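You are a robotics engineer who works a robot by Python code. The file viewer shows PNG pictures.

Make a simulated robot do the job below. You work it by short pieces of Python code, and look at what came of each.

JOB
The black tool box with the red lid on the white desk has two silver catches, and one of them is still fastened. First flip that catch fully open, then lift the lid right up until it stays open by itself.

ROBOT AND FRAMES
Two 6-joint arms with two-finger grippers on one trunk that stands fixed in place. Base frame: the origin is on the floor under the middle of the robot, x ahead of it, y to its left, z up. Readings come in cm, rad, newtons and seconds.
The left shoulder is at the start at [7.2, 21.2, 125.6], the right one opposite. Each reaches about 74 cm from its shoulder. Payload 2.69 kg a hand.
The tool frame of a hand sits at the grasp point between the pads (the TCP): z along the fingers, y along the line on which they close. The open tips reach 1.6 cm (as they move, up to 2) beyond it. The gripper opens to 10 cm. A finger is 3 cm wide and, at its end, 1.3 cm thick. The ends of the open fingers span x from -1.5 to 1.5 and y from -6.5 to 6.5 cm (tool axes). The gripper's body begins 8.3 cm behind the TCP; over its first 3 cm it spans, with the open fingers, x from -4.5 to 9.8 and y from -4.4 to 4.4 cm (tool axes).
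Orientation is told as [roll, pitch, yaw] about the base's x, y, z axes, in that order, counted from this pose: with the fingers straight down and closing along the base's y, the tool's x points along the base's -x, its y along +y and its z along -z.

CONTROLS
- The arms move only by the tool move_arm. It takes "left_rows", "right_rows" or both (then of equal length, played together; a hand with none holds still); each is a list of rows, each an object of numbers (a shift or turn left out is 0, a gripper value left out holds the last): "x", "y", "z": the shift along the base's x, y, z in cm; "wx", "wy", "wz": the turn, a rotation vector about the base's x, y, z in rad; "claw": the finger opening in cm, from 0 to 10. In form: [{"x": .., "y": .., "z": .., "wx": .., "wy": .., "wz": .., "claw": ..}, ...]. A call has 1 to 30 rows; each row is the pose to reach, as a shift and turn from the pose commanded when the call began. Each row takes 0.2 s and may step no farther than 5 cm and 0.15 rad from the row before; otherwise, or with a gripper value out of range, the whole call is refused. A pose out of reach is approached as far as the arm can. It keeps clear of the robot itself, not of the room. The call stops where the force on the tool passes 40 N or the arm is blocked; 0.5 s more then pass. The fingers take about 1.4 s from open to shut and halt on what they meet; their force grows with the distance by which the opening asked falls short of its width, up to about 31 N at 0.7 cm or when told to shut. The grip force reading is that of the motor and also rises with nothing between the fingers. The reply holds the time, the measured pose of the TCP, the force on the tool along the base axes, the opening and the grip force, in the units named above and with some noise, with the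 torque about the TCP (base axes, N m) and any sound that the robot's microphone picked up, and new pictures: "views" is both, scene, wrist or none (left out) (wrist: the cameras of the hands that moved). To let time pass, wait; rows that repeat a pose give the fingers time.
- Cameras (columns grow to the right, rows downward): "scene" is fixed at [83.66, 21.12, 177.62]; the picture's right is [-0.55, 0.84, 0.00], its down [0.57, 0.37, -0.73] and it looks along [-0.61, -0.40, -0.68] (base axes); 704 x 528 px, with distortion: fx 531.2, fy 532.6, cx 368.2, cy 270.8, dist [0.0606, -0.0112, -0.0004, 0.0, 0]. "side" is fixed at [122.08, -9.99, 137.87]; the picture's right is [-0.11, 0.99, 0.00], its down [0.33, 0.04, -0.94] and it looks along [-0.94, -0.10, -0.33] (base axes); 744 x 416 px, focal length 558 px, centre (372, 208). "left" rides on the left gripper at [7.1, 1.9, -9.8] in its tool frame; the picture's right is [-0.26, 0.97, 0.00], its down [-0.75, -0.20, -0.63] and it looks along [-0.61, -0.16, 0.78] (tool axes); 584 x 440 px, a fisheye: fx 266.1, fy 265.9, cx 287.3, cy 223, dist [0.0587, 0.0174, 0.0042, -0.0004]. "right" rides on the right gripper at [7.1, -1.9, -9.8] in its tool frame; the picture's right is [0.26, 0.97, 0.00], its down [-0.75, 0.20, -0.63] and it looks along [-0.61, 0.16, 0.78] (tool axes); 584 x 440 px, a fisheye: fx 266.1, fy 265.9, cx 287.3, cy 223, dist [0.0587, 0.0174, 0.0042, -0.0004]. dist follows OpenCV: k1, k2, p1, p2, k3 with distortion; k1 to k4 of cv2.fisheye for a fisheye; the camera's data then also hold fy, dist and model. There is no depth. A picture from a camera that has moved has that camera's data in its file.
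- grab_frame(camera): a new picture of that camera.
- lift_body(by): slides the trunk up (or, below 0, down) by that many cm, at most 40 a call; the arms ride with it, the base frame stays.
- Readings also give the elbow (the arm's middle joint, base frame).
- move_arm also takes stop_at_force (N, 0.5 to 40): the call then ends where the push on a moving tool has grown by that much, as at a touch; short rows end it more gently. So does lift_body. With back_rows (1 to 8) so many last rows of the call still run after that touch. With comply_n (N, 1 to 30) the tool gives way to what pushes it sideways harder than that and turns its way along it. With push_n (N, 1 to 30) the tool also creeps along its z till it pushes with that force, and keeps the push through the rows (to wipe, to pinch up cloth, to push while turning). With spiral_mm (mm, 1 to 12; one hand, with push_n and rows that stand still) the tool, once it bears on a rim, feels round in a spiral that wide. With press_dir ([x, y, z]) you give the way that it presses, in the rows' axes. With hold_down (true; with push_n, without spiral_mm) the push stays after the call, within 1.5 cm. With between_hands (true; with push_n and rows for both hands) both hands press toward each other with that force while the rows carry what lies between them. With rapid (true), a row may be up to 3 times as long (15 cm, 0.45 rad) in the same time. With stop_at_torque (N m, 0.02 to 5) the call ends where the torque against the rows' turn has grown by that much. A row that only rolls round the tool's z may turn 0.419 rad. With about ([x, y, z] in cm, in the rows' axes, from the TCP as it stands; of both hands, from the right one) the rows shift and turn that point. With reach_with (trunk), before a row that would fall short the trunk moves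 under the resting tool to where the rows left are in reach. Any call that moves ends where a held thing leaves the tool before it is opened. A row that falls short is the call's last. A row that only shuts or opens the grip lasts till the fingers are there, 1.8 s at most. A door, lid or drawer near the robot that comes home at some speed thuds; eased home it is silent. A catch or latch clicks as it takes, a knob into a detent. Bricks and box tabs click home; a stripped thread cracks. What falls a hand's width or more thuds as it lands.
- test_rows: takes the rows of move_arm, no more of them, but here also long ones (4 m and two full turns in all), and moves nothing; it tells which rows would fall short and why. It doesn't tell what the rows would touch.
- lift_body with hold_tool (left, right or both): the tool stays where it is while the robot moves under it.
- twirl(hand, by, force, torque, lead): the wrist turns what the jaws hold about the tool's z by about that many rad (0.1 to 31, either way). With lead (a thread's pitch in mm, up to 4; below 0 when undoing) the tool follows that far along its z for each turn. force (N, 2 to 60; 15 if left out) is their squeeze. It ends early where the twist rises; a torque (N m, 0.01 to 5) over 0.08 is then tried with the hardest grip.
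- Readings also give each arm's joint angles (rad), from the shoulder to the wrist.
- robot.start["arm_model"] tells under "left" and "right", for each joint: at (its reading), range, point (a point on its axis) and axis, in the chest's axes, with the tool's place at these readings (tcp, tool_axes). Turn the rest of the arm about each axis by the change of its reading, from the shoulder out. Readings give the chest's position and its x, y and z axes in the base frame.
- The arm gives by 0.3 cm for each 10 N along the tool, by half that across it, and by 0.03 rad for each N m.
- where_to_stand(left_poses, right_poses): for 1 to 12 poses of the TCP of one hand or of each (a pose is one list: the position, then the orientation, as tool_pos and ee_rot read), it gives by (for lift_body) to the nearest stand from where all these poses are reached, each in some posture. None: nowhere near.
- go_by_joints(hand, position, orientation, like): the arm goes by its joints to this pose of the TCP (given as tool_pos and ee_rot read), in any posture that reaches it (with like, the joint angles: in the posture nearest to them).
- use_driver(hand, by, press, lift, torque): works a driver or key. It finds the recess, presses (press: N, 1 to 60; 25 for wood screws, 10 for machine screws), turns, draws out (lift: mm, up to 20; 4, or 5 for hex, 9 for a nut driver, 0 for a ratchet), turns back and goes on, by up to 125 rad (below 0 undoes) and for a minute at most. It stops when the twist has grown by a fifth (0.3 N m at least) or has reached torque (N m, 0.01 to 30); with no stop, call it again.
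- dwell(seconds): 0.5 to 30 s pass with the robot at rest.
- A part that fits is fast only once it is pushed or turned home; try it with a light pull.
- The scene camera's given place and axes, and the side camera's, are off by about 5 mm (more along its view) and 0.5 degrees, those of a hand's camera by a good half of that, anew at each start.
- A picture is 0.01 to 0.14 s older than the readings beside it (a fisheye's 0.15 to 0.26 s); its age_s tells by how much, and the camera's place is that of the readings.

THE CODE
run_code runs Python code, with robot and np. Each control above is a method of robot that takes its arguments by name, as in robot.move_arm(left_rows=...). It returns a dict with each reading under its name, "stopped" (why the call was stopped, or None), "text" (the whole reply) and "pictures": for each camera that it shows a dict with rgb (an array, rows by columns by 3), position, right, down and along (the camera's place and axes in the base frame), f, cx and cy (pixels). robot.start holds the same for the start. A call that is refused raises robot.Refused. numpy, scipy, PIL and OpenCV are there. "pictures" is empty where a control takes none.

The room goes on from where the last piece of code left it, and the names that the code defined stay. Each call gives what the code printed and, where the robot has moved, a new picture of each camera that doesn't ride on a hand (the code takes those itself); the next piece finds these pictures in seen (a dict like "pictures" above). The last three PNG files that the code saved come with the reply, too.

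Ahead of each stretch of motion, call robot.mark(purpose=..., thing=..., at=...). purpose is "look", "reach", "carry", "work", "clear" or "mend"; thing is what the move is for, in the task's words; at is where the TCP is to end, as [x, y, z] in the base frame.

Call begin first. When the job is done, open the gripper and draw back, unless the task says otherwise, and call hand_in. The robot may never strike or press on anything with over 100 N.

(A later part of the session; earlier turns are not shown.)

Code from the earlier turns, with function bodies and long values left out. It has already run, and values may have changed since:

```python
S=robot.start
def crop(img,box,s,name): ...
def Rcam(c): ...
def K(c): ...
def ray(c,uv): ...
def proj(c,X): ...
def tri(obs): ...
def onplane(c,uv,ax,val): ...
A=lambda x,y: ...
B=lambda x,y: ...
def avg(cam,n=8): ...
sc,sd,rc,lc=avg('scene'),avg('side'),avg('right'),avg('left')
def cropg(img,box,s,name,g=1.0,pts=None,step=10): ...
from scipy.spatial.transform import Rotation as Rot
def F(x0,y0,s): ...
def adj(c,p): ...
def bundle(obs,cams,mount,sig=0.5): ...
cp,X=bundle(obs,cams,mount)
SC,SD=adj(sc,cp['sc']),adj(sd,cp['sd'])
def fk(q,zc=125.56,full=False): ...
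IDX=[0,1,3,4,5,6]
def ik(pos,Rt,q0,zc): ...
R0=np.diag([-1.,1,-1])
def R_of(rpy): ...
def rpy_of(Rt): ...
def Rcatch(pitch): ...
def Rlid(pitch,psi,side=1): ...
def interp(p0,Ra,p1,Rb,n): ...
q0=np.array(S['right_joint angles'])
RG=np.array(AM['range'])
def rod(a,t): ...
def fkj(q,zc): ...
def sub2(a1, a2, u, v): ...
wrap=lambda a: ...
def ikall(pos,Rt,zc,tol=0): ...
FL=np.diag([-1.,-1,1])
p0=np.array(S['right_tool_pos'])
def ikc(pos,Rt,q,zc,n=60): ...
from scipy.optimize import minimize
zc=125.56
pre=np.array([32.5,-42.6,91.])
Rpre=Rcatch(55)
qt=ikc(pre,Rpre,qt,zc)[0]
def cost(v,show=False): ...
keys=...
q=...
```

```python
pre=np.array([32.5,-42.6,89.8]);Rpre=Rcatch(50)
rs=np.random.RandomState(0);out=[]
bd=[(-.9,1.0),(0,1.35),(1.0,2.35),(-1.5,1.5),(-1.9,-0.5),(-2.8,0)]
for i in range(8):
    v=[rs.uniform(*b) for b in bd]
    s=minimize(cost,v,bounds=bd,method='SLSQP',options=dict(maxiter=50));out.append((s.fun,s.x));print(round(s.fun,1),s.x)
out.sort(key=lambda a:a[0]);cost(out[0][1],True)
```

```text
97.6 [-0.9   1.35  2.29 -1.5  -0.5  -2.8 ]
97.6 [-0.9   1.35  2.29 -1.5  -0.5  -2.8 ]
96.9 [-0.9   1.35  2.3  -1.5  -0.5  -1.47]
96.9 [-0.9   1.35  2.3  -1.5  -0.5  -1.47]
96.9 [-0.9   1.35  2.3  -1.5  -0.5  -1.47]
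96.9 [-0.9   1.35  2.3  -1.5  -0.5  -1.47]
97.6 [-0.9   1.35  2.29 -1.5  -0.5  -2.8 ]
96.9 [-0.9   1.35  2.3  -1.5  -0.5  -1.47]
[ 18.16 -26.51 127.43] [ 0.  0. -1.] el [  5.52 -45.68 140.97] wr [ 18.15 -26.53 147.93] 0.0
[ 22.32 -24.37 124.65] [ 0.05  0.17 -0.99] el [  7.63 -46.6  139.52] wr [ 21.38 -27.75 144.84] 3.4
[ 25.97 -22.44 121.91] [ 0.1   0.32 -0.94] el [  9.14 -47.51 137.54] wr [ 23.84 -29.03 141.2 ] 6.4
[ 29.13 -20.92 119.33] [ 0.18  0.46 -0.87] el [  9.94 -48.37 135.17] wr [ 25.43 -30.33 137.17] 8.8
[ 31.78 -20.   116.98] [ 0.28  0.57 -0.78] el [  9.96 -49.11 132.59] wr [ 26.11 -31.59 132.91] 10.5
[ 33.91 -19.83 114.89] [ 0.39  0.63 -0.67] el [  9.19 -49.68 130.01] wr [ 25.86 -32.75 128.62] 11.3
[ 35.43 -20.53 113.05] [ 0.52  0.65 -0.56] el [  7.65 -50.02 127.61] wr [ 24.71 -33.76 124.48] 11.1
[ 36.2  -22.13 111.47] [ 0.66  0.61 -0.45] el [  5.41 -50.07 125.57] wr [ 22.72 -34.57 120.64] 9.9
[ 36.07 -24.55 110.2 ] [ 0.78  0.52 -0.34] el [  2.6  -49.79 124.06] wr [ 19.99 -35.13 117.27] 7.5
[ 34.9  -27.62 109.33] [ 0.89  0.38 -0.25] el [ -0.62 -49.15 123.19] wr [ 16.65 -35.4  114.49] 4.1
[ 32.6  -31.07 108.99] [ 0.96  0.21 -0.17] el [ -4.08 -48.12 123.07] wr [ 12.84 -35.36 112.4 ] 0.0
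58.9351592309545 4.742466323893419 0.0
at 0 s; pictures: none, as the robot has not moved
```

```python
qt=ikc(pre,Rpre,qt,zc)[0];print(qt)
def cost2(v,show=False):
    qm=np.zeros(7);qm[IDX]=v
    qs=[q0+(qm-q0)*t for t in np.linspace(0,1,9)]+[qm+(qt-qm)*t for t in np.linspace(0,1,8)[1:]]
    fs=[fkj(q,zc) for q in qs]
    ps=np.array([f[0] for f in fs]);Rs=[f[1] for f in fs]
    Lp=np.linalg.norm(np.diff(ps,axis=0),axis=1).sum()
    Lr=sum(Rot.from_matrix(b@a.T).magnitude() for a,b in zip(Rs,Rs[1:]))
    pen=sum(max(0,-43-p[1])*max(0,min(3,99-p[2])) for p in ps[:-1])+sum(max(0,f[3][4][1]+24)*max(0,min(3,22-f[3][4][0])) for f in fs)+3*max(0,89-ps[:-1,2].min())
    Lj=np.linalg.norm(qm-q0)+np.linalg.norm(qt-qm)
    if show:
        for f in fs: print(f[0],f[1][:,2],'el',f[3][2],'wr',f[3][4],round(np.linalg.det(np.cross(f[2][:3],f[3][4]-f[3][:3]))))
        print(Lp,Lr,pen,Lj)
    return Lp+8*Lr+pen+3*Lj
out=[]
for i in range(5):
    v=[rs.uniform(*b) for b in bd]
    s=minimize(cost2,v,bounds=bd,method='SLSQP',options=dict(maxiter=50));out.append((s.fun,s.x));print(round(s.fun,1),s.x)
out.sort(key=lambda a:a[0]);cost2(out[0][1],True)
```

```text
[ 0.02  0.17  0.    1.87 -0.56 -1.84 -1.73]
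131.5 [-0.65  0.    2.25 -0.78 -0.5  -2.01]
131.5 [-0.65  0.    2.25 -0.78 -0.5  -2.01]
131.5 [-0.65  0.    2.25 -0.78 -0.5  -2.01]
131.5 [-0.65  0.    2.25 -0.78 -0.5  -2.01]
131.5 [-0.65  0.    2.25 -0.78 -0.5  -2.01]
[ 18.16 -26.51 127.43] [ 0.  0. -1.] el [  5.52 -45.68 140.97] wr [ 18.15 -26.53 147.93] 3682
[ 22.28 -21.2  124.81] [-0.03  0.4  -0.91] el [ 10.56 -48.32 135.3 ] wr [ 22.86 -29.48 143.55] 1833
[ 25.66 -16.42 124.27] [-0.03  0.76 -0.65] el [ 13.29 -49.45 127.76] wr [ 26.22 -31.9  137.7 ] -161
[ 29.52 -13.98 125.15] [ 0.08  0.96 -0.28] el [ 13.31 -48.81 119.45] wr [ 27.84 -33.59 130.9 ] -2160
[ 34.17 -15.05 125.62] [0.32 0.94 0.09] el [ 10.75 -46.25 111.59] wr [ 27.58 -34.38 123.81] -4022
[ 38.57 -19.68 123.6 ] [0.63 0.71 0.32] el [  6.23 -41.77 105.26] wr [ 25.6  -34.17 117.09] -5615
[ 40.64 -26.66 117.88] [0.9  0.31 0.32] el [  0.72 -35.59 101.22] wr [ 22.25 -32.95 111.33] -6831
[ 38.29 -33.75 108.9 ] [ 0.98 -0.14  0.1 ] el [ -4.59 -28.13  99.81] wr [ 18.1  -30.81 106.9 ] -7584
[ 30.6  -38.35  98.68] [ 0.82 -0.51 -0.26] el [ -8.59 -19.98 100.87] wr [ 13.75 -27.95 103.98] -7825
[ 31.43 -39.95  96.09] [ 0.74 -0.57 -0.36] el [ -6.24 -21.05  99.61] wr [ 16.25 -28.28 103.42] -8816
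[ 32.07 -41.21  93.82] [ 0.64 -0.62 -0.45] el [ -3.74 -22.05  98.58] wr [ 18.86 -28.57 103.09] -9862
[ 32.5  -42.13  91.95] [ 0.53 -0.65 -0.54] el [ -1.1  -22.99  97.79] wr [ 21.55 -28.81 103.03] -10954
[ 32.75 -42.73  90.56] [ 0.41 -0.67 -0.62] el [  1.63 -23.85  97.25] wr [ 24.28 -29.02 103.23] -12082
[ 32.81 -43.    89.71] [ 0.28 -0.67 -0.68] el [  4.45 -24.63  96.97] wr [ 27.03 -29.19 103.71] -13236
[ 32.72 -42.96  89.44] [ 0.14 -0.67 -0.73] el [  7.31 -25.33  96.97] wr [ 29.78 -29.32 104.47] -14402
[ 32.5 -42.6  89.8] [-0.   -0.64 -0.77] el [ 10.2  -25.95  97.24] wr [ 32.5  -29.42 105.5 ] -15567
74.98366218197941 5.184011298521114 2.396875657950659e-07 5.016894102908764
at 0 s; pictures: none, as the robot has not moved
```

```python
vm=[-0.7,0.7,2.2,-1.0,-0.55,-1.75]
cost2(vm,True)
qm=np.zeros(7);qm[IDX]=vm;pm,Rm_,_,_=fkj(qm,zc);print(pm,rpy_of(Rm_))
q=qm
for p,Rt in interp(pm,Rm_,pre,Rpre,12):
    q,e,m=ikc(p,Rt,q,zc);print(p,q[IDX],round(e,2),round(m,2))
print(Rot.from_matrix(Rpre@Rm_.T).magnitude())
```

```text
[ 18.16 -26.51 127.43] [ 0.  0. -1.] el [  5.52 -45.68 140.97] wr [ 18.15 -26.53 147.93] 3682
[ 22.91 -22.2  124.82] [ 0.02  0.33 -0.94] el [  9.22 -47.64 137.29] wr [ 22.42 -28.89 144.19] 2407
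[ 27.16 -18.42 123.31] [ 0.08  0.62 -0.78] el [ 11.34 -49.06 132.34] wr [ 25.55 -31.12 139.33] 1036
[ 31.46 -16.36 122.6 ] [ 0.2   0.82 -0.54] el [ 11.61 -49.77 126.68] wr [ 27.28 -33.11 133.66] -384
[ 35.84 -16.93 121.8 ] [ 0.41  0.87 -0.28] el [  9.97 -49.6  120.95] wr [ 27.44 -34.71 127.6 ] -1807
[ 39.59 -20.52 119.88] [ 0.66  0.75 -0.08] el [  6.6  -48.41 115.78] wr [ 26.04 -35.8  121.58] -3183
[ 41.36 -26.78 116.2 ] [0.89 0.46 0.01] el [  1.89 -46.12 111.72] wr [ 23.19 -36.28 116.02] -4465
[ 39.62 -34.62 110.88] [ 1.    0.07 -0.02] el [ -3.62 -42.74 109.14] wr [ 19.17 -36.07 111.28] -5610
[ 33.33 -42.38 104.99] [ 0.93 -0.35 -0.13] el [ -9.28 -38.32 108.25] wr [ 14.33 -35.15 107.63] -6575
[ 33.54 -46.33 104.48] [ 0.83 -0.55 -0.11] el [ -7.23 -37.   105.56] wr [ 16.52 -35.14 106.81] -7703
[ 33.2  -49.24 102.99] [ 0.7  -0.7  -0.15] el [ -4.82 -35.53 103.17] wr [ 18.87 -34.91 106.09] -8921
[ 32.66 -50.83 100.64] [ 0.55 -0.8  -0.24] el [ -2.12 -33.92 101.12] wr [ 21.37 -34.42 105.53] -10212
[ 32.2  -50.93  97.73] [ 0.4  -0.84 -0.36] el [  0.81 -32.15  99.47] wr [ 24.02 -33.66 105.14] -11553
[ 32.01 -49.51  94.67] [ 0.25 -0.83 -0.5 ] el [  3.9  -30.22  98.26] wr [ 26.78 -32.58 104.98] -12914
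[ 32.13 -46.65  91.88] [ 0.12 -0.76 -0.64] el [  7.05 -28.16  97.51] wr [ 29.63 -31.18 105.09] -14264
[ 32.5 -42.6  89.8] [-0.   -0.64 -0.77] el [ 10.2  -25.95  97.24] wr [ 32.5  -29.42 105.5 ] -15567
81.3990454230686 5.017668801293571 40.54105110970548 4.820644925674511
[ 33.33 -42.38 104.99] [ 1.15  1.25 -2.34]
[ 33.26 -42.4  103.72] [-0.62  0.48  2.26 -0.8  -0.61 -2.09] 0.01 0.26
[ 33.19 -42.41 102.46] [-0.56  0.33  2.28 -0.72 -0.72 -2.26] 0.0 0.23
[ 33.13 -42.43 101.19] [-0.49  0.21  2.28 -0.71 -0.83 -2.32] 0.0 0.23
[ 33.06 -42.45  99.93] [-0.43  0.14  2.26 -0.73 -0.94 -2.33] 0.0 0.25
[ 32.99 -42.47  98.66] [-0.37  0.08  2.23 -0.76 -1.05 -2.3 ] 0.0 0.28
[ 32.92 -42.49  97.39] [-0.31  0.05  2.2  -0.79 -1.17 -2.25] 0.0 0.32
[ 32.85 -42.51  96.13] [-0.25  0.04  2.15 -0.8  -1.29 -2.19] 0.0 0.36
[ 32.78 -42.53  94.86] [-0.19  0.05  2.1  -0.79 -1.41 -2.11] 0.0 0.41
[ 32.71 -42.54  93.6 ] [-0.13  0.07  2.05 -0.76 -1.53 -2.03] 0.0 0.47
[ 32.64 -42.56  92.33] [-0.08  0.09  1.99 -0.71 -1.65 -1.94] 0.0 0.36
[ 32.57 -42.58  91.07] [-0.03  0.13  1.93 -0.65 -1.75 -1.84] 0.0 0.26
[ 32.5 -42.6  89.8] [ 0.02  0.17  1.87 -0.56 -1.84 -1.73] 0.0 0.16
1.5371486008625024
at 0 s; pictures: none, as the robot has not moved
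```

```python
qm=np.zeros(7);qm[IDX]=[-0.62,0.5,2.25,-0.87,-0.58,-2.0];pm,Rm_,_,_=fkj(qm,zc);print(pm,rpy_of(Rm_))
def rows_for(poses,claws,pc,Rc):
    rows=[]
    for (p,Rt),c in zip(poses,claws):
        w=Rot.from_matrix(Rt@Rc.T).as_rotvec();d=np.array(p)-pc
        r_=dict(x=float(d[0]),y=float(d[1]),z=float(d[2]),wx=float(w[0]),wy=float(w[1]),wz=float(w[2]))
        if c is not None:r_['claw']=float(c)
        rows.append(r_)
    return rows
robot.mark(purpose='reach',thing='the fastened silver catch',at=[float(x) for x in pre])
r=robot.go_by_joints(hand='right',position=[float(x) for x in pm],orientation=[float(x) for x in rpy_of(Rm_)],like=[float(x) for x in qm])
print(r['text'])
qn=np.array(r['right_joint angles'])
if np.abs(qn-qm).max()<.3:
    pc=np.array(r['right_tool_pos']);Rc=R_of(r['right_ee_rot'])
    rows=rows_for(interp(pc,Rc,pre,Rpre,12),[5.5]*12,pc,Rc)
    t=robot.test_rows(right_rows=rows);print(t['text'])
```

```text
[ 33.79 -41.77 104.93] [ 1.06  1.32 -2.5 ]
Traceback (most recent call last):
  File "code14", line 12, in <module>
    r=robot.go_by_joints(hand='right',position=[float(x) for x in pm],orientation=[float(x) for x in rpy_of(Rm_)],like=[float(x) for x in qm])
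Refused: it found no way there; nothing moved
at 0 s; pictures: scene, side
```

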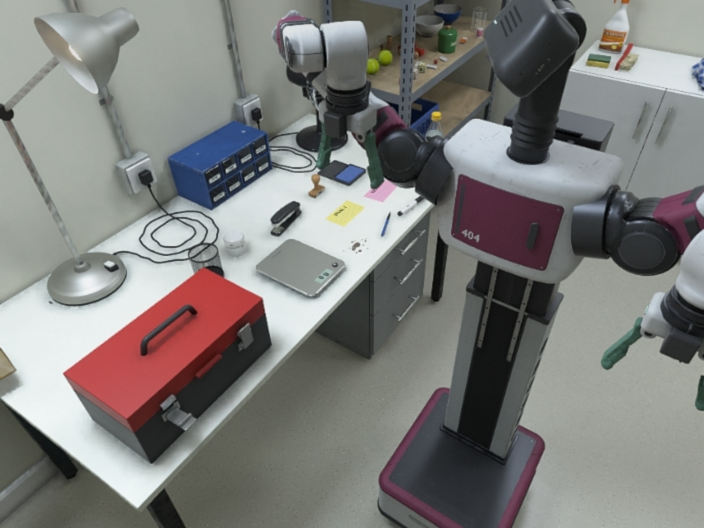

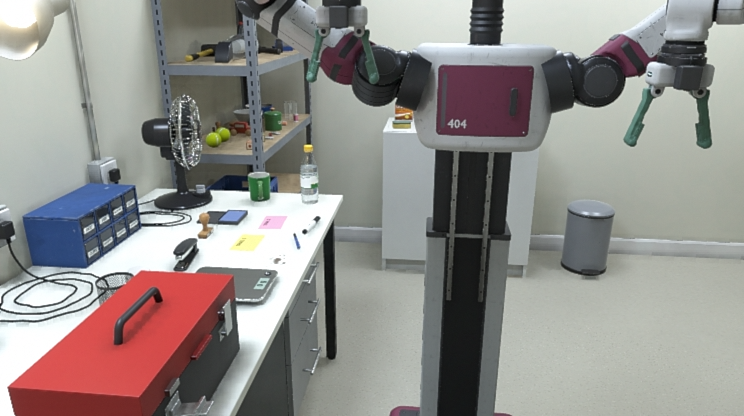

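```python
def dev(v):
    qm=np.zeros(7);qm[IDX]=v;ts=np.linspace(0,1,13)
    ps=np.array([fkj(q0+(qm-q0)*t,zc)[0] for t in ts]);d=ps[-1]-ps[0]
    d1=np.linalg.norm(np.cross(ps-ps[0],d/np.linalg.norm(d)),axis=1).max();d2=np.linalg.norm(ps-ps[0]-ts[:,None]*d,axis=1).max()
    pm,Rm_,_,_=fkj(qm,zc);q=qm;mj=0;mm=9;em=0
    for p,Rt in interp(pm,Rm_,pre,Rpre,16):
        q2,e,m=ikc(p,Rt,q,zc);mj=max(mj,np.abs(q2-q).max());mm=min(mm,m);em=max(em,e);q=q2
    return np.array([d1,d2,mj,mm,em,np.abs(q-qt).max(),np.linalg.norm(np.diff(ps,axis=0),axis=1).sum()+np.linalg.norm(pre-pm)]),pm
for v in ([-0.62,0.5,2.25,-0.87,-0.58,-2.0],[-0.7,0.7,2.2,-1.0,-0.55,-1.75],[-0.6,0.8,2.1,-1.0,-0.45,-1.75],[-0.6,0.9,2.0,-0.7,-0.4,-1.75],[-0.5,0.7,1.9,-0.6,-0.4,-1.75],[-0.6,0.7,1.8,-0.5,-0.4,-1.75],[-0.4,0.6,1.9,-0.7,-0.4,-1.75],[-0.5,1.0,2.1,-1.2,-0.4,-1.5]):
    print(v,*dev(v))
```

```text
[-0.62, 0.5, 2.25, -0.87, -0.58, -2.0] [20.31 22.62  0.17  0.16  0.01  0.   74.62] [ 33.79 -41.77 104.93]
[-0.7, 0.7, 2.2, -1.0, -0.55, -1.75] [19.93 21.29  0.28  0.16  0.01  0.   71.79] [ 33.33 -42.38 104.99]
[-0.6, 0.8, 2.1, -1.0, -0.45, -1.75] [19.18 20.08  0.33  0.16  0.01  0.   71.72] [ 37.12 -42.2  105.35]
[-0.6, 0.9, 2.0, -0.7, -0.4, -1.75] [20.19 22.47  0.27  0.16  0.01  0.   75.26] [ 37.38 -46.3  101.31]
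[-0.5, 0.7, 1.9, -0.6, -0.4, -1.75] [21.91 25.32  0.15  0.16  0.01  0.   79.88] [ 37.9  -47.43  97.04]
[-0.6, 0.7, 1.8, -0.5, -0.4, -1.75] [23.78 28.77  0.13  0.16  0.    0.   86.67] [ 31.96 -51.18  90.49]
[-0.4, 0.6, 1.9, -0.7, -0.4, -1.75] [21.61 24.23  0.15  0.16  0.    0.   80.35] [ 40.9  -45.05  99.24]
[-0.5, 1.0, 2.1, -1.2, -0.4, -1.5] [16.31 16.32  0.57  0.16  0.01  0.   71.2 ] [ 40.84 -38.34 111.52]
at 0 s; pictures: none, as the robot has not moved
```

```python
for v in ([-0.65,0.7,2.35,-1.25,-0.45,-1.6],[-0.7,0.6,2.38,-1.15,-0.45,-1.7],[-0.7,0.45,2.38,-1.15,-0.45,-1.7],[-0.7,0.5,2.35,-1.0,-0.35,-1.8],[-0.65,0.35,2.35,-1.3,-0.45,-1.7],[-0.65,0.3,2.3,-1.4,-0.45,-1.6],[-0.6,0.5,2.3,-1.3,-0.4,-1.6]):
    print(v,*dev(v))
```

```text
[-0.65, 0.7, 2.35, -1.25, -0.45, -1.6] [17.11 17.12  0.76  0.02  0.01  0.   69.32] [ 34.6  -34.69 113.21]
[-0.7, 0.6, 2.38, -1.15, -0.45, -1.7] [17.9  18.18  0.71  0.01  0.    0.   69.61] [ 33.11 -35.76 111.63]
[-0.7, 0.45, 2.38, -1.15, -0.45, -1.7] [18.59 19.19  0.5   0.05  0.01  0.   70.7 ] [ 32.14 -36.54 110.67]
[-0.7, 0.5, 2.35, -1.0, -0.35, -1.8] [17.65 18.33  0.75  0.03  0.01  0.   68.29] [ 33.21 -35.65 108.74]
[-0.65, 0.35, 2.35, -1.3, -0.45, -1.7] [18.98 19.31  0.28  0.13  0.01  0.   71.61] [ 32.45 -36.16 111.32]
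[-0.65, 0.3, 2.3, -1.4, -0.45, -1.6] [19.28 19.49  0.22  0.16  0.01  0.   70.94] [ 32.3  -36.32 109.8 ]
[-0.6, 0.5, 2.3, -1.3, -0.4, -1.6] [17.74 17.79  0.42  0.13  0.    0.   69.88] [ 34.89 -35.01 111.62]
at 0 s; pictures: none, as the robot has not moved
```

```python
qm=np.zeros(7);qm[IDX]=[-0.6,0.5,2.3,-1.2,-0.42,-1.7];pm,Rm_,_,_=fkj(qm,zc);print(dev(qm[IDX]))
robot.mark(purpose='reach',thing='the fastened silver catch',at=[float(x) for x in pre])
r=robot.go_by_joints(hand='right',position=[float(x) for x in pm],orientation=[float(x) for x in rpy_of(Rm_)],like=[float(x) for x in qm])
print(r['text'])
```

```text
(array([18.18, 18.43,  0.41,  0.14,  0.  ,  0.  , 70.62]), array([ 34.95, -36.07, 110.94]))
Traceback (most recent call last):
  File "code17", line 4, in <module>
    r=robot.go_by_joints(hand='right',position=[float(x) for x in pm],orientation=[float(x) for x in rpy_of(Rm_)],like=[float(x) for x in qm])
Refused: it found no way there; nothing moved
at 0 s; pictures: scene, side
```

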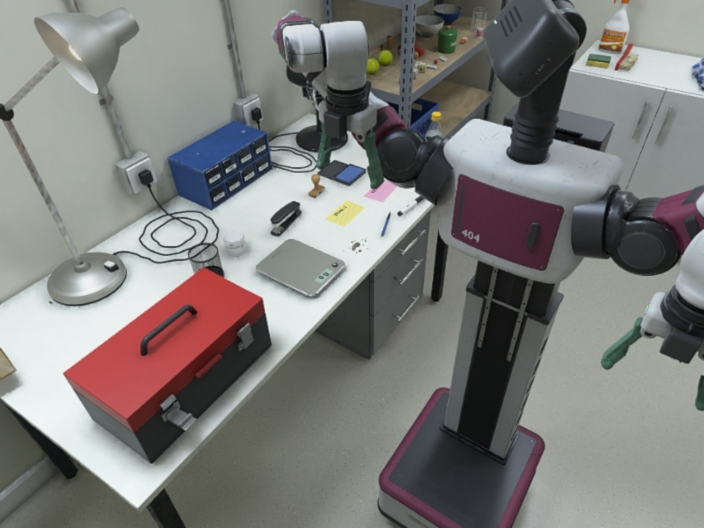

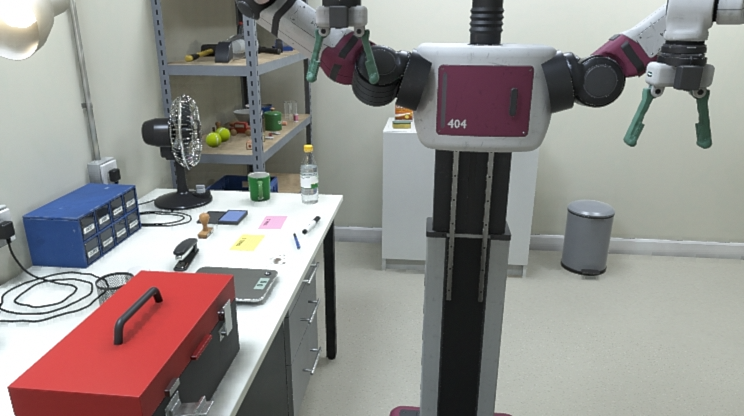

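```python
pc=p0.copy();Rc=R_of(S['right_ee_rot'])
def test(poses,pc,Rc):
    try:
        t=robot.test_rows(right_rows=rows_for(poses,[None]*len(poses),pc,Rc));print(t['text']);return t
    except robot.Refused as e: print('refused',e)
print('A joint path');t=test([fkj(q0+(qm-q0)*t,zc)[:2] for t in np.linspace(0,1,25)[1:]],pc,Rc);print(t.keys())
print('B straight to pre');test(interp(pc,Rc,pre,Rpre,15),pc,Rc)
print('C joint path + pre');test([fkj(q0+(qm-q0)*t,zc)[:2] for t in np.linspace(0,1,21)[1:]]+[fkj(qm+(qt-qm)*t,zc)[:2] for t in np.linspace(0,1,11)[1:]],pc,Rc)
print('D straight to c90 flipped');test(interp(pc,Rc,[32.5,-46.5,88],Rcatch(85)@FL,15),pc,Rc)
print('E direct joint path');test([fkj(q0+(qt-q0)*t,zc)[:2] for t in np.linspace(0,1,31)[1:]],pc,Rc)
```

```text
A joint path
right hand would fall short: row 24 (row 24: the arm can't take that pose from this posture; short by 3.1 cm and 5.411 rad; another posture of the arm reaches the last pose; with reach_with the robot looks for a place from which the rows are in reach)
dict_keys(['stopped', 'text', 'right hand would fall short', 'pictures'])
B straight to pre
right hand would fall short: row 6, 7, 8, 9, 10, 11, 12, 13, 14, 15 (row 6: joint 6 at its end (1 is at the shoulder); short by 2.8 cm and 0.105 rad; another posture of the arm reaches the last pose; with reach_with the robot looks for a place from which the rows are in reach)
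C joint path + pre
right hand would fall short: row 20 (row 20: the arm can't take that pose from this posture; short by 4.1 cm and 6.126 rad; another posture of the arm reaches the last pose; with reach_with the robot looks for a place from which the rows are in reach)
D straight to c90 flipped
right hand would fall short: row 2, 3, 4, 5, 6, 7, 8, 9, 10, 11, 12, 13, 14, 15 (row 2: joint 5 at its end (1 is at the shoulder); short by 2.1 cm and 0.07 rad; another posture of the arm reaches the last pose; with reach_with the robot looks for a place from which the rows are in reach)
E direct joint path
right hand would fall short: row 8, 20 (row 8: the arm can't take that pose from this posture; short by 1.8 cm and 0.122 rad; another posture of the arm reaches the last pose; with reach_with the robot looks for a place from which the rows are in reach)
at 0 s; pictures: scene, side
```

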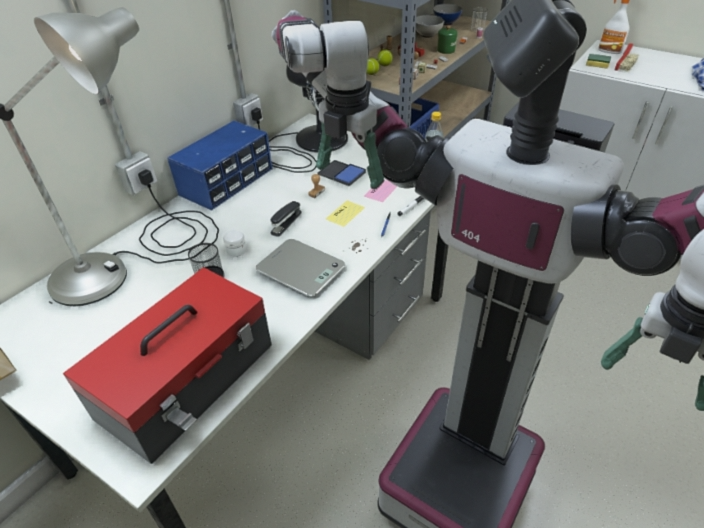

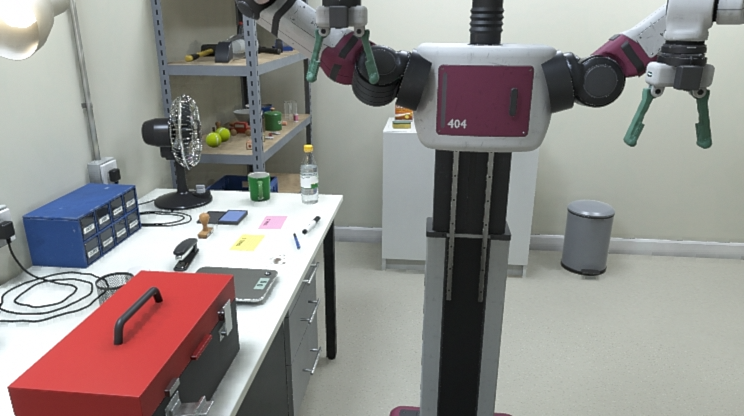

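```python
def rows_for(poses,claws,pc,Rc):
    rows=[];wp=np.zeros(3)
    for (p,Rt),c in zip(poses,claws):
        w=Rot.from_matrix(Rt@Rc.T).as_rotvec();n=np.linalg.norm(w)
        if n>1e-6:
            w2=w-2*np.pi*w/n
            if np.linalg.norm(w2-wp)<np.linalg.norm(w-wp): w=w2
        wp=w;d=np.array(p)-pc
        r_=dict(x=float(d[0]),y=float(d[1]),z=float(d[2]),wx=float(w[0]),wy=float(w[1]),wz=float(w[2]))
        if c is not None:r_['claw']=float(c)
        rows.append(r_)
    return rows
def bez(v,qe,ts):
    a=np.zeros(7);b=np.zeros(7);a[IDX]=v[:6];b[IDX]=v[6:]
    return [(1-t)**3*q0+3*t*(1-t)**2*a+3*t*t*(1-t)*b+t**3*qe for t in ts]
def cost3(v,qe,show=False):
    qs=np.array(bez(v,qe,np.linspace(0,1,15)));fs=[fkj(q,zc) for q in qs]
    ps=np.array([f[0] for f in fs]);Rs=[f[1] for f in fs]
    dp=np.linalg.norm(np.diff(ps,axis=0),axis=1)
    dr=np.array([np.arccos(np.clip((np.trace(b@a.T)-1)/2,-1,1)) for a,b in zip(Rs,Rs[1:])])
    pen=sum(max(0,-43-p[1])*max(0,min(3,99-p[2])) for p in ps[:-1])+sum(max(0,f[3][4][1]+24)*max(0,min(3,22-f[3][4][0])) for f in fs)+3*max(0,89.5-ps[:-1,2].min())
    mg=np.minimum(qs-RG[:,0],RG[:,1]-qs)[:,IDX];pen+=300*(np.maximum(0,.2-mg)**2).sum()
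    Lj=14*(np.diff(qs,axis=0)**2).sum()
    if show:
        for f,q in zip(fs,qs): print(f[0],f[1][:,2],'el',f[3][2],q[IDX])
        print(dp.sum(),dr.sum(),pen,Lj)
    return dp.sum()+10*dr.sum()+pen+.4*Lj
res={}
for nm,qe in (('up',qt),('down',qt+np.array([0,0,0,0,0,0,np.pi]))):
    v=np.r_[(q0+(qe-q0)/3)[IDX],(q0+2*(qe-q0)/3)[IDX]]
    s=minimize(cost3,v,args=(qe,),method='SLSQP',options=dict(maxiter=60));res[nm]=(s.x,qe);print(nm);cost3(s.x,qe,True)
```

```text
up
[ 18.16 -26.51 127.43] [ 0.  0. -1.] el [  5.52 -45.68 140.97] [ 0.74  2.12  2.26 -0.68  1.78 -2.33]
[ 22.96 -27.1  124.78] [-0.27  0.35 -0.9 ] el [  9.23 -47.43 137.64] [ 0.28  1.98  2.01 -0.63  1.71 -2.28]
[ 26.18 -28.45 119.36] [-0.3   0.65 -0.7 ] el [  9.37 -49.12 132.65] [-0.09  1.83  1.86 -0.56  1.59 -2.25]
[ 27.77 -29.87 113.41] [-0.12  0.85 -0.51] el [  6.63 -50.   127.9 ] [-0.38  1.67  1.78 -0.48  1.4  -2.23]
[ 28.63 -31.41 108.18] [ 0.17  0.9  -0.4 ] el [  2.36 -49.76 124.1 ] [-0.59  1.5   1.78 -0.39  1.17 -2.22]
[ 29.4  -33.35 104.03] [ 0.47  0.81 -0.34] el [ -2.21 -48.46 121.09] [-0.73  1.33  1.83 -0.3   0.9  -2.21]
[ 30.14 -35.71 100.87] [ 0.72  0.61 -0.34] el [ -6.21 -46.3  118.4 ] [-0.81  1.16  1.91 -0.22  0.6  -2.2 ]
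[ 30.71 -38.13  98.48] [ 0.86  0.36 -0.36] el [ -9.1  -43.61 115.54] [-0.84  0.99  2.01 -0.15  0.28 -2.19]
[ 31.08 -40.09  96.62] [ 0.9   0.12 -0.41] el [-10.58 -40.65 112.29] [-0.81  0.83  2.11 -0.1  -0.05 -2.17]
[ 31.37 -41.35  95.09] [ 0.87 -0.08 -0.48] el [-10.45 -37.66 108.67] [-0.74  0.68  2.2  -0.07 -0.39 -2.14]
[ 31.69 -42.    93.73] [ 0.79 -0.24 -0.57] el [ -8.69 -34.8  104.97] [-0.64  0.54  2.26 -0.08 -0.73 -2.1 ]
[ 32.04 -42.32  92.35] [ 0.67 -0.35 -0.66] el [ -5.4  -32.15 101.61] [-0.5   0.42  2.27 -0.12 -1.05 -2.04]
[ 32.34 -42.51  90.93] [ 0.5  -0.45 -0.74] el [ -0.87 -29.76  99.01] [-0.35  0.31  2.22 -0.21 -1.35 -1.96]
[ 32.5 -42.6  89.8] [ 0.28 -0.54 -0.79] el [  4.48 -27.67  97.5 ] [-0.17  0.23  2.09 -0.36 -1.61 -1.86]
[ 32.5 -42.6  89.8] [-0.   -0.64 -0.77] el [ 10.2  -25.95  97.24] [ 0.02  0.17  1.87 -0.56 -1.84 -1.73]
46.244791057103185 5.034403047726156 0.4130591036576089 32.298642503531426
down
[ 18.16 -26.51 127.43] [ 0.  0. -1.] el [  5.52 -45.68 140.97] [ 0.74  2.12  2.26 -0.68  1.78 -2.33]
[ 18.69 -25.24 125.71] [-0.48  0.47 -0.74] el [ 11.2  -49.15 132.03] [ 0.33  1.76  2.09 -0.49  1.82 -1.97]
[ 19.9  -25.52 123.55] [-0.56  0.79 -0.23] el [  9.55 -49.77 121.91] [-0.01  1.44  1.99 -0.34  1.78 -1.63]
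[ 21.13 -26.32 120.64] [-0.33  0.92  0.22] el [  3.83 -47.74 114.46] [-0.28  1.17  1.95 -0.24  1.68 -1.33]
[ 22.34 -27.2  117.42] [0.04 0.88 0.48] el [ -2.63 -43.97 110.27] [-0.5   0.94  1.95 -0.17  1.51 -1.04]
[ 23.79 -28.14 114.13] [0.41 0.73 0.55] el [ -7.92 -39.53 108.36] [-0.66  0.75  1.98 -0.13  1.29 -0.78]
[ 25.58 -29.25 110.78] [0.69 0.54 0.48] el [-11.41 -35.25 107.48] [-0.76  0.58  2.04 -0.12  1.03 -0.53]
[ 27.58 -30.66 107.38] [0.88 0.34 0.33] el [-13.15 -31.62 106.77] [-0.81  0.45  2.11 -0.13  0.72 -0.29]
[ 29.54 -32.42 103.96] [0.98 0.15 0.14] el [-13.41 -28.86 105.74] [-0.81  0.35  2.18 -0.17  0.39 -0.06]
[ 31.17 -34.56 100.57] [ 1.   -0.03 -0.07] el [-12.4  -26.98 104.24] [-0.77  0.27  2.23 -0.22  0.03  0.17]
[ 32.24 -36.99  97.27] [ 0.94 -0.21 -0.28] el [-10.23 -25.91 102.34] [-0.68  0.22  2.26 -0.28 -0.34  0.4 ]
[ 32.69 -39.41  94.16] [ 0.8  -0.37 -0.46] el [ -6.88 -25.49 100.28] [-0.56  0.18  2.25 -0.34 -0.73  0.64]
[ 32.68 -41.42  91.5 ] [ 0.6  -0.51 -0.62] el [ -2.31 -25.51  98.42] [-0.4   0.16  2.19 -0.42 -1.11  0.88]
[ 32.5  -42.59  89.8 ] [ 0.32 -0.6  -0.73] el [  3.43 -25.75  97.23] [-0.2   0.16  2.07 -0.49 -1.48  1.14]
[ 32.5 -42.6  89.8] [-0.   -0.64 -0.77] el [ 10.2  -25.95  97.24] [ 0.02  0.17  1.87 -0.56 -1.84  1.41]
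45.61798452497984 6.855902528769226 0.44371297075508126 48.5424836415719
at 0 s; pictures: none, as the robot has not moved
```

```python
v,qe=res['up'];ts=np.linspace(0,1,400);qs=bez(v,qe,ts);fs=[fkj(q,zc)[:2] for q in qs]
sarc=np.r_[0,np.cumsum([Rot.from_matrix(b[1]@a[1].T).magnitude() for a,b in zip(fs,fs[1:])])]
allr=rows_for(fs,[None]*400,pc,Rc);W=np.array([[x['wx'],x['wy'],x['wz']] for x in allr]);sw=np.r_[0,np.cumsum(np.linalg.norm(np.diff(W,axis=0),axis=1))]
print(sarc[-1],sw[-1])
ii=[np.searchsorted(sarc,s_) for s_ in np.linspace(0,sarc[-1]-1e-9,39)[1:]]
path=[fs[i] for i in ii];print([round(qs[i][5],2) for i in ii],np.diff(sarc[ii]).max())
test(path[:30],pc,Rc)
tail=[([32.5,-46,86.5],Rcatch(50)),([32.5,-42,81],Rcatch(8)),([42,-46,87],Rlid(22,0,-1))]
test(path[:12]+path[13:22:2]+path[22:30]+path[33::4]+tail,pc,Rc)
```

```text
5.039682127862041 6.006728451285112
[np.float64(1.77), np.float64(1.75), np.float64(1.74), np.float64(1.72), np.float64(1.69), np.float64(1.66), np.float64(1.62), np.float64(1.58), np.float64(1.53), np.float64(1.48), np.float64(1.41), np.float64(1.35), np.float64(1.28), np.float64(1.2), np.float64(1.12), np.float64(1.02), np.float64(0.94), np.float64(0.84), np.float64(0.73), np.float64(0.62), np.float64(0.5), np.float64(0.39), np.float64(0.26), np.float64(0.12), np.float64(-0.02), np.float64(-0.17), np.float64(-0.33), np.float64(-0.49), np.float64(-0.66), np.float64(-0.83), np.float64(-1.0), np.float64(-1.16), np.float64(-1.31), np.float64(-1.44), np.float64(-1.57), np.float64(-1.67), np.float64(-1.77), np.float64(-1.84)] 0.14567793528231987
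every row is in reach
right hand would fall short: row 30 (row 30: joint 3 at its end (1 is at the shoulder); short by 8.6 cm and 3.142 rad; another posture of the arm reaches the last pose; with reach_with the robot looks for a place from which the rows are in reach)
at 0 s; pictures: scene, side
```

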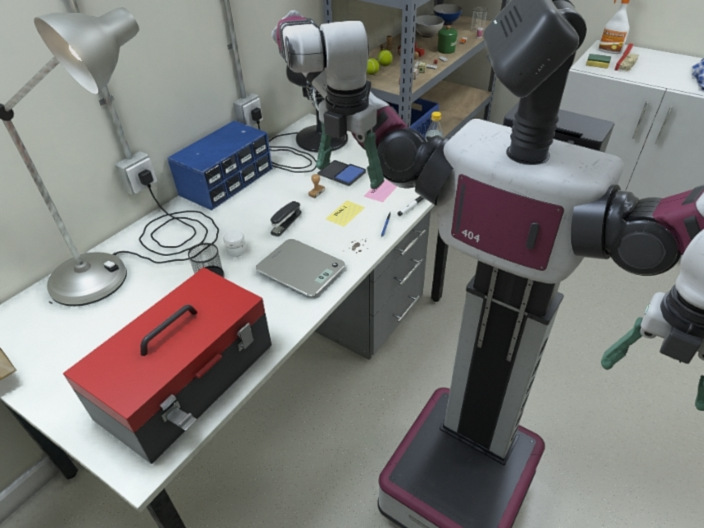

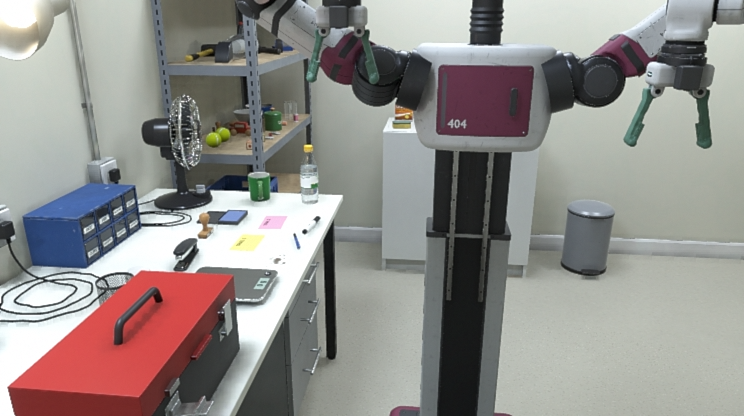

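```python
robot.mark(purpose='reach',thing='the fastened silver catch',at=[float(x) for x in pre])
cmd=[p0.copy(),R_of(S['right_ee_rot'])]
def go(poses,claws=None,**kw):
    if claws is None: claws=[None]*len(poses)
    r=robot.move_arm(right_rows=rows_for(poses,claws,*cmd),**kw)
    print(r['text'])
    if r['stopped'] or 'comply_n' in kw: cmd[:]=[np.array(r['right_tool_pos']),R_of(r['right_ee_rot'])]
    else: cmd[:]=[np.array(poses[-1][0],float),poses[-1][1]]
    return r
try:
    r=go(path[:30],[5.5]*30);done=ii[29]
except robot.Refused as e:
    print('refused',e)
    i2=[np.searchsorted(sw,.14*k) for k in range(1,31)];print(qs[i2[-1]],np.diff(sw[i2]).max())
```

```text
t: 6.5
left_tool_pos: [27.18, 28.81, 118.99]
left_ee_rot: [-0.001, -0.001, -0.001]
left_ft_force: [0.7, 0.3, -0.2]
left_ft_torque: [0.01, 0.01, 0.02]
left_grip_width: 9.99
left_grasp_force: 0.1
left_joint angles: [0.112, 2.279, 0.0, 2.187, -0.908, 1.279, -2.634]
left_elbow: [8.84, 43.06, 144.6]
right_tool_pos: [31.76, -42.13, 93.26]
right_ee_rot: [-0.423, 0.862, 2.25]
right_ft_force: [0.5, 0.3, 0.6]
right_ft_torque: [0.0, -0.02, 0.01]
right_grip_width: 5.5
right_grasp_force: 0.0
right_joint angles: [-0.606, 0.497, 0.0, 2.272, -0.096, -0.824, -2.087]
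right_elbow: [-8.12, -33.58, 103.88]
right joints allow a turn about the tool's z of: [5.061, -0.873]
trunk travel left (down, up): [-81.3, 12.7]
chest position: [-0.04, 0.02, 125.58]
chest axes: [[1.0, 0.0001, -0.0004], [-0.0001, 1.0, -0.0002], [0.0004, 0.0002, 1.0]]
at 6 s; pictures: scene, side
```

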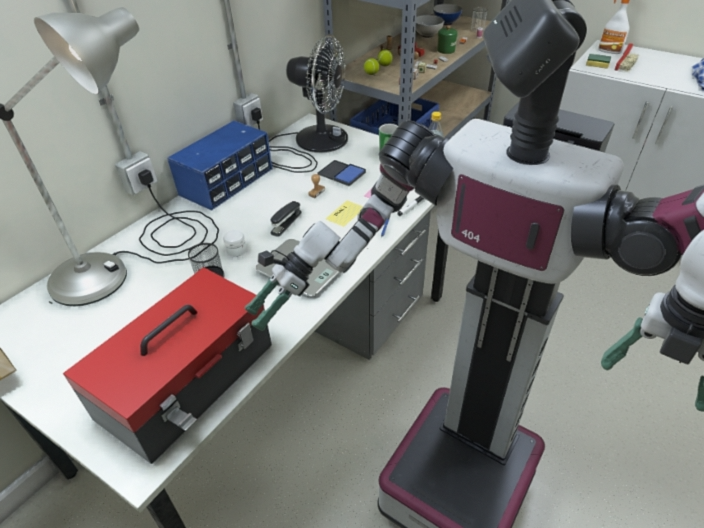

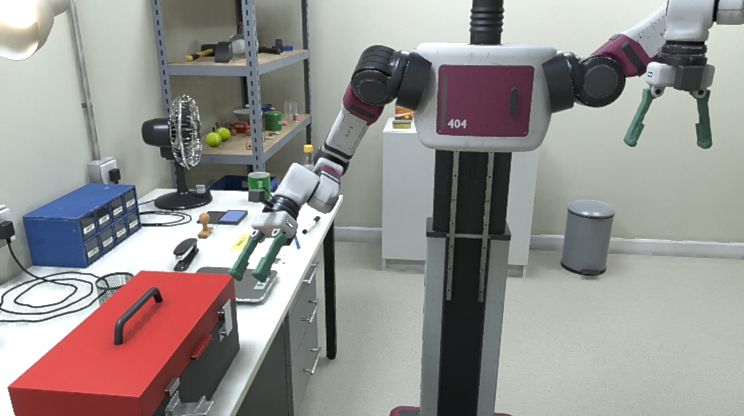

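```python
w1=avg('right',5);sc1=avg('scene',4);sd1=avg('side',4)
r=go(path[30:])
w2=avg('right',5);sc2=avg('scene',4);sd2=avg('side',4)
cropg(w1['rgb'],(0,0,584,440),2,'a.png',.85)
cropg(w2['rgb'],(0,0,584,440),2,'b.png',.85,pts=proj(adj(w2,cp['rc']),list(X.values())))
```

```text
t: 8.7
left_tool_pos: [27.14, 28.78, 119.01]
left_ee_rot: [-0.001, -0.001, -0.001]
left_ft_force: [0.3, 0.2, -0.5]
left_ft_torque: [0.0, 0.02, -0.02]
left_grip_width: 9.99
left_grasp_force: 0.0
left_joint angles: [0.112, 2.279, 0.0, 2.187, -0.908, 1.279, -2.634]
left_elbow: [8.84, 43.06, 144.6]
right_tool_pos: [32.46, -42.65, 89.79]
right_ee_rot: [-0.001, 0.7, 1.573]
right_ft_force: [0.4, -0.1, -0.8]
right_ft_torque: [0.0, -0.02, 0.03]
right_grip_width: 5.5
right_grasp_force: 0.1
right_joint angles: [0.012, 0.168, 0.0, 1.876, -0.553, -1.841, -1.735]
right_elbow: [10.13, -25.97, 97.16]
right joints allow a turn about the tool's z of: [4.712, -1.222]
trunk travel left (down, up): [-81.3, 12.7]
chest position: [-0.1, -0.01, 125.58]
chest axes: [[1.0, 0.0001, 0.0001], [-0.0001, 1.0, 0.0001], [-0.0001, -0.0001, 1.0]]
at 9 s; pictures: scene, side, a.png, b.png
```

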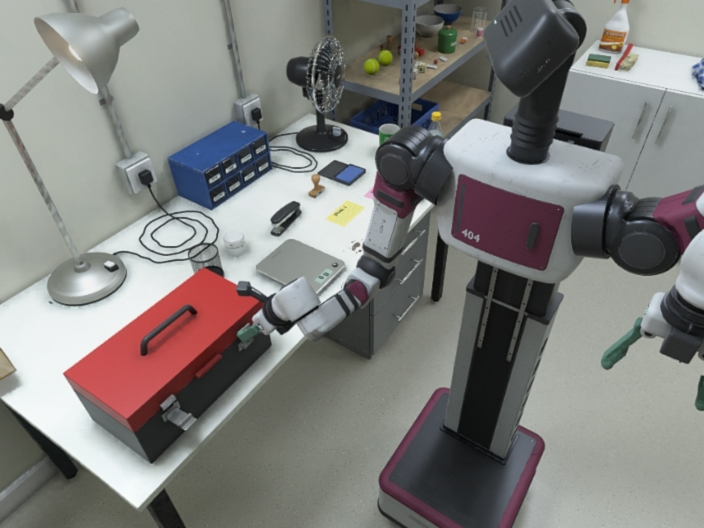

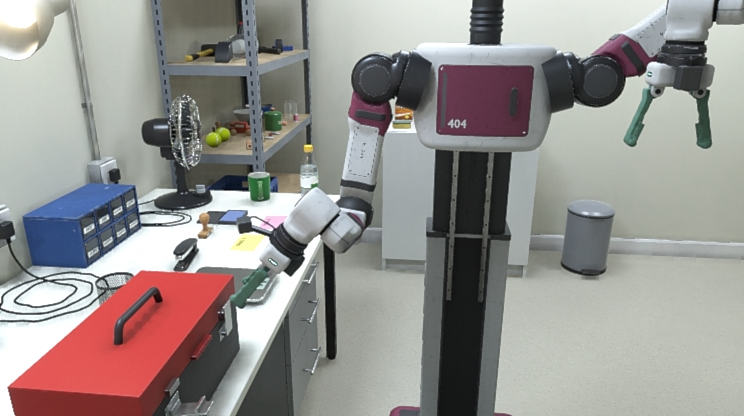

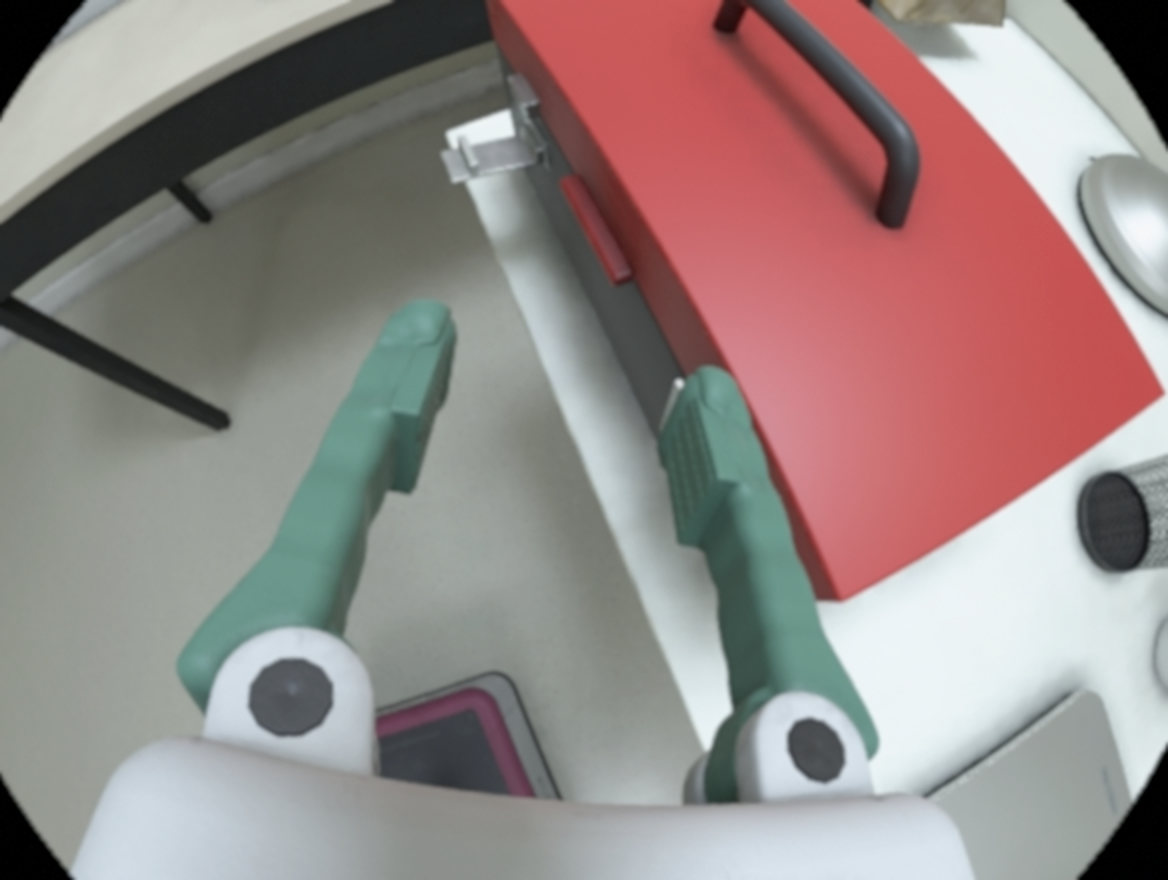

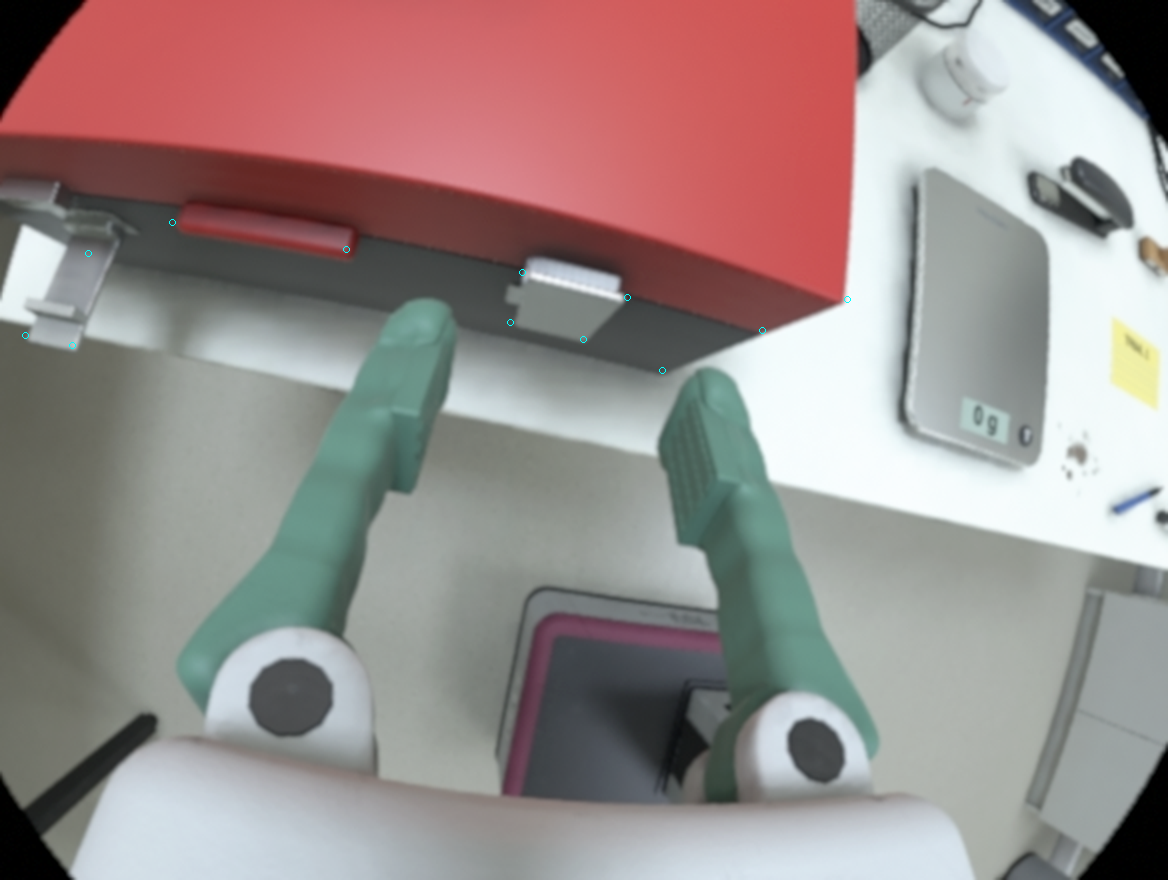

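```python
cropg(w2['rgb'],(240,115,330,185),11,'a.png',.85)
cropg(w1['rgb'],(210,25,330,155),8,'b.png',.85)
cropg(sd2['rgb'],(200,255,290,345),11,'c.png',.85,pts=proj(SD,[cmd[0]+cmd[1]@np.array([x,y,z]) for x in(-1.5,1.5) for y in(-3.4,3.4) for z in (2,)]))
```

```text
at 9 s; pictures: a.png, b.png, c.png
```

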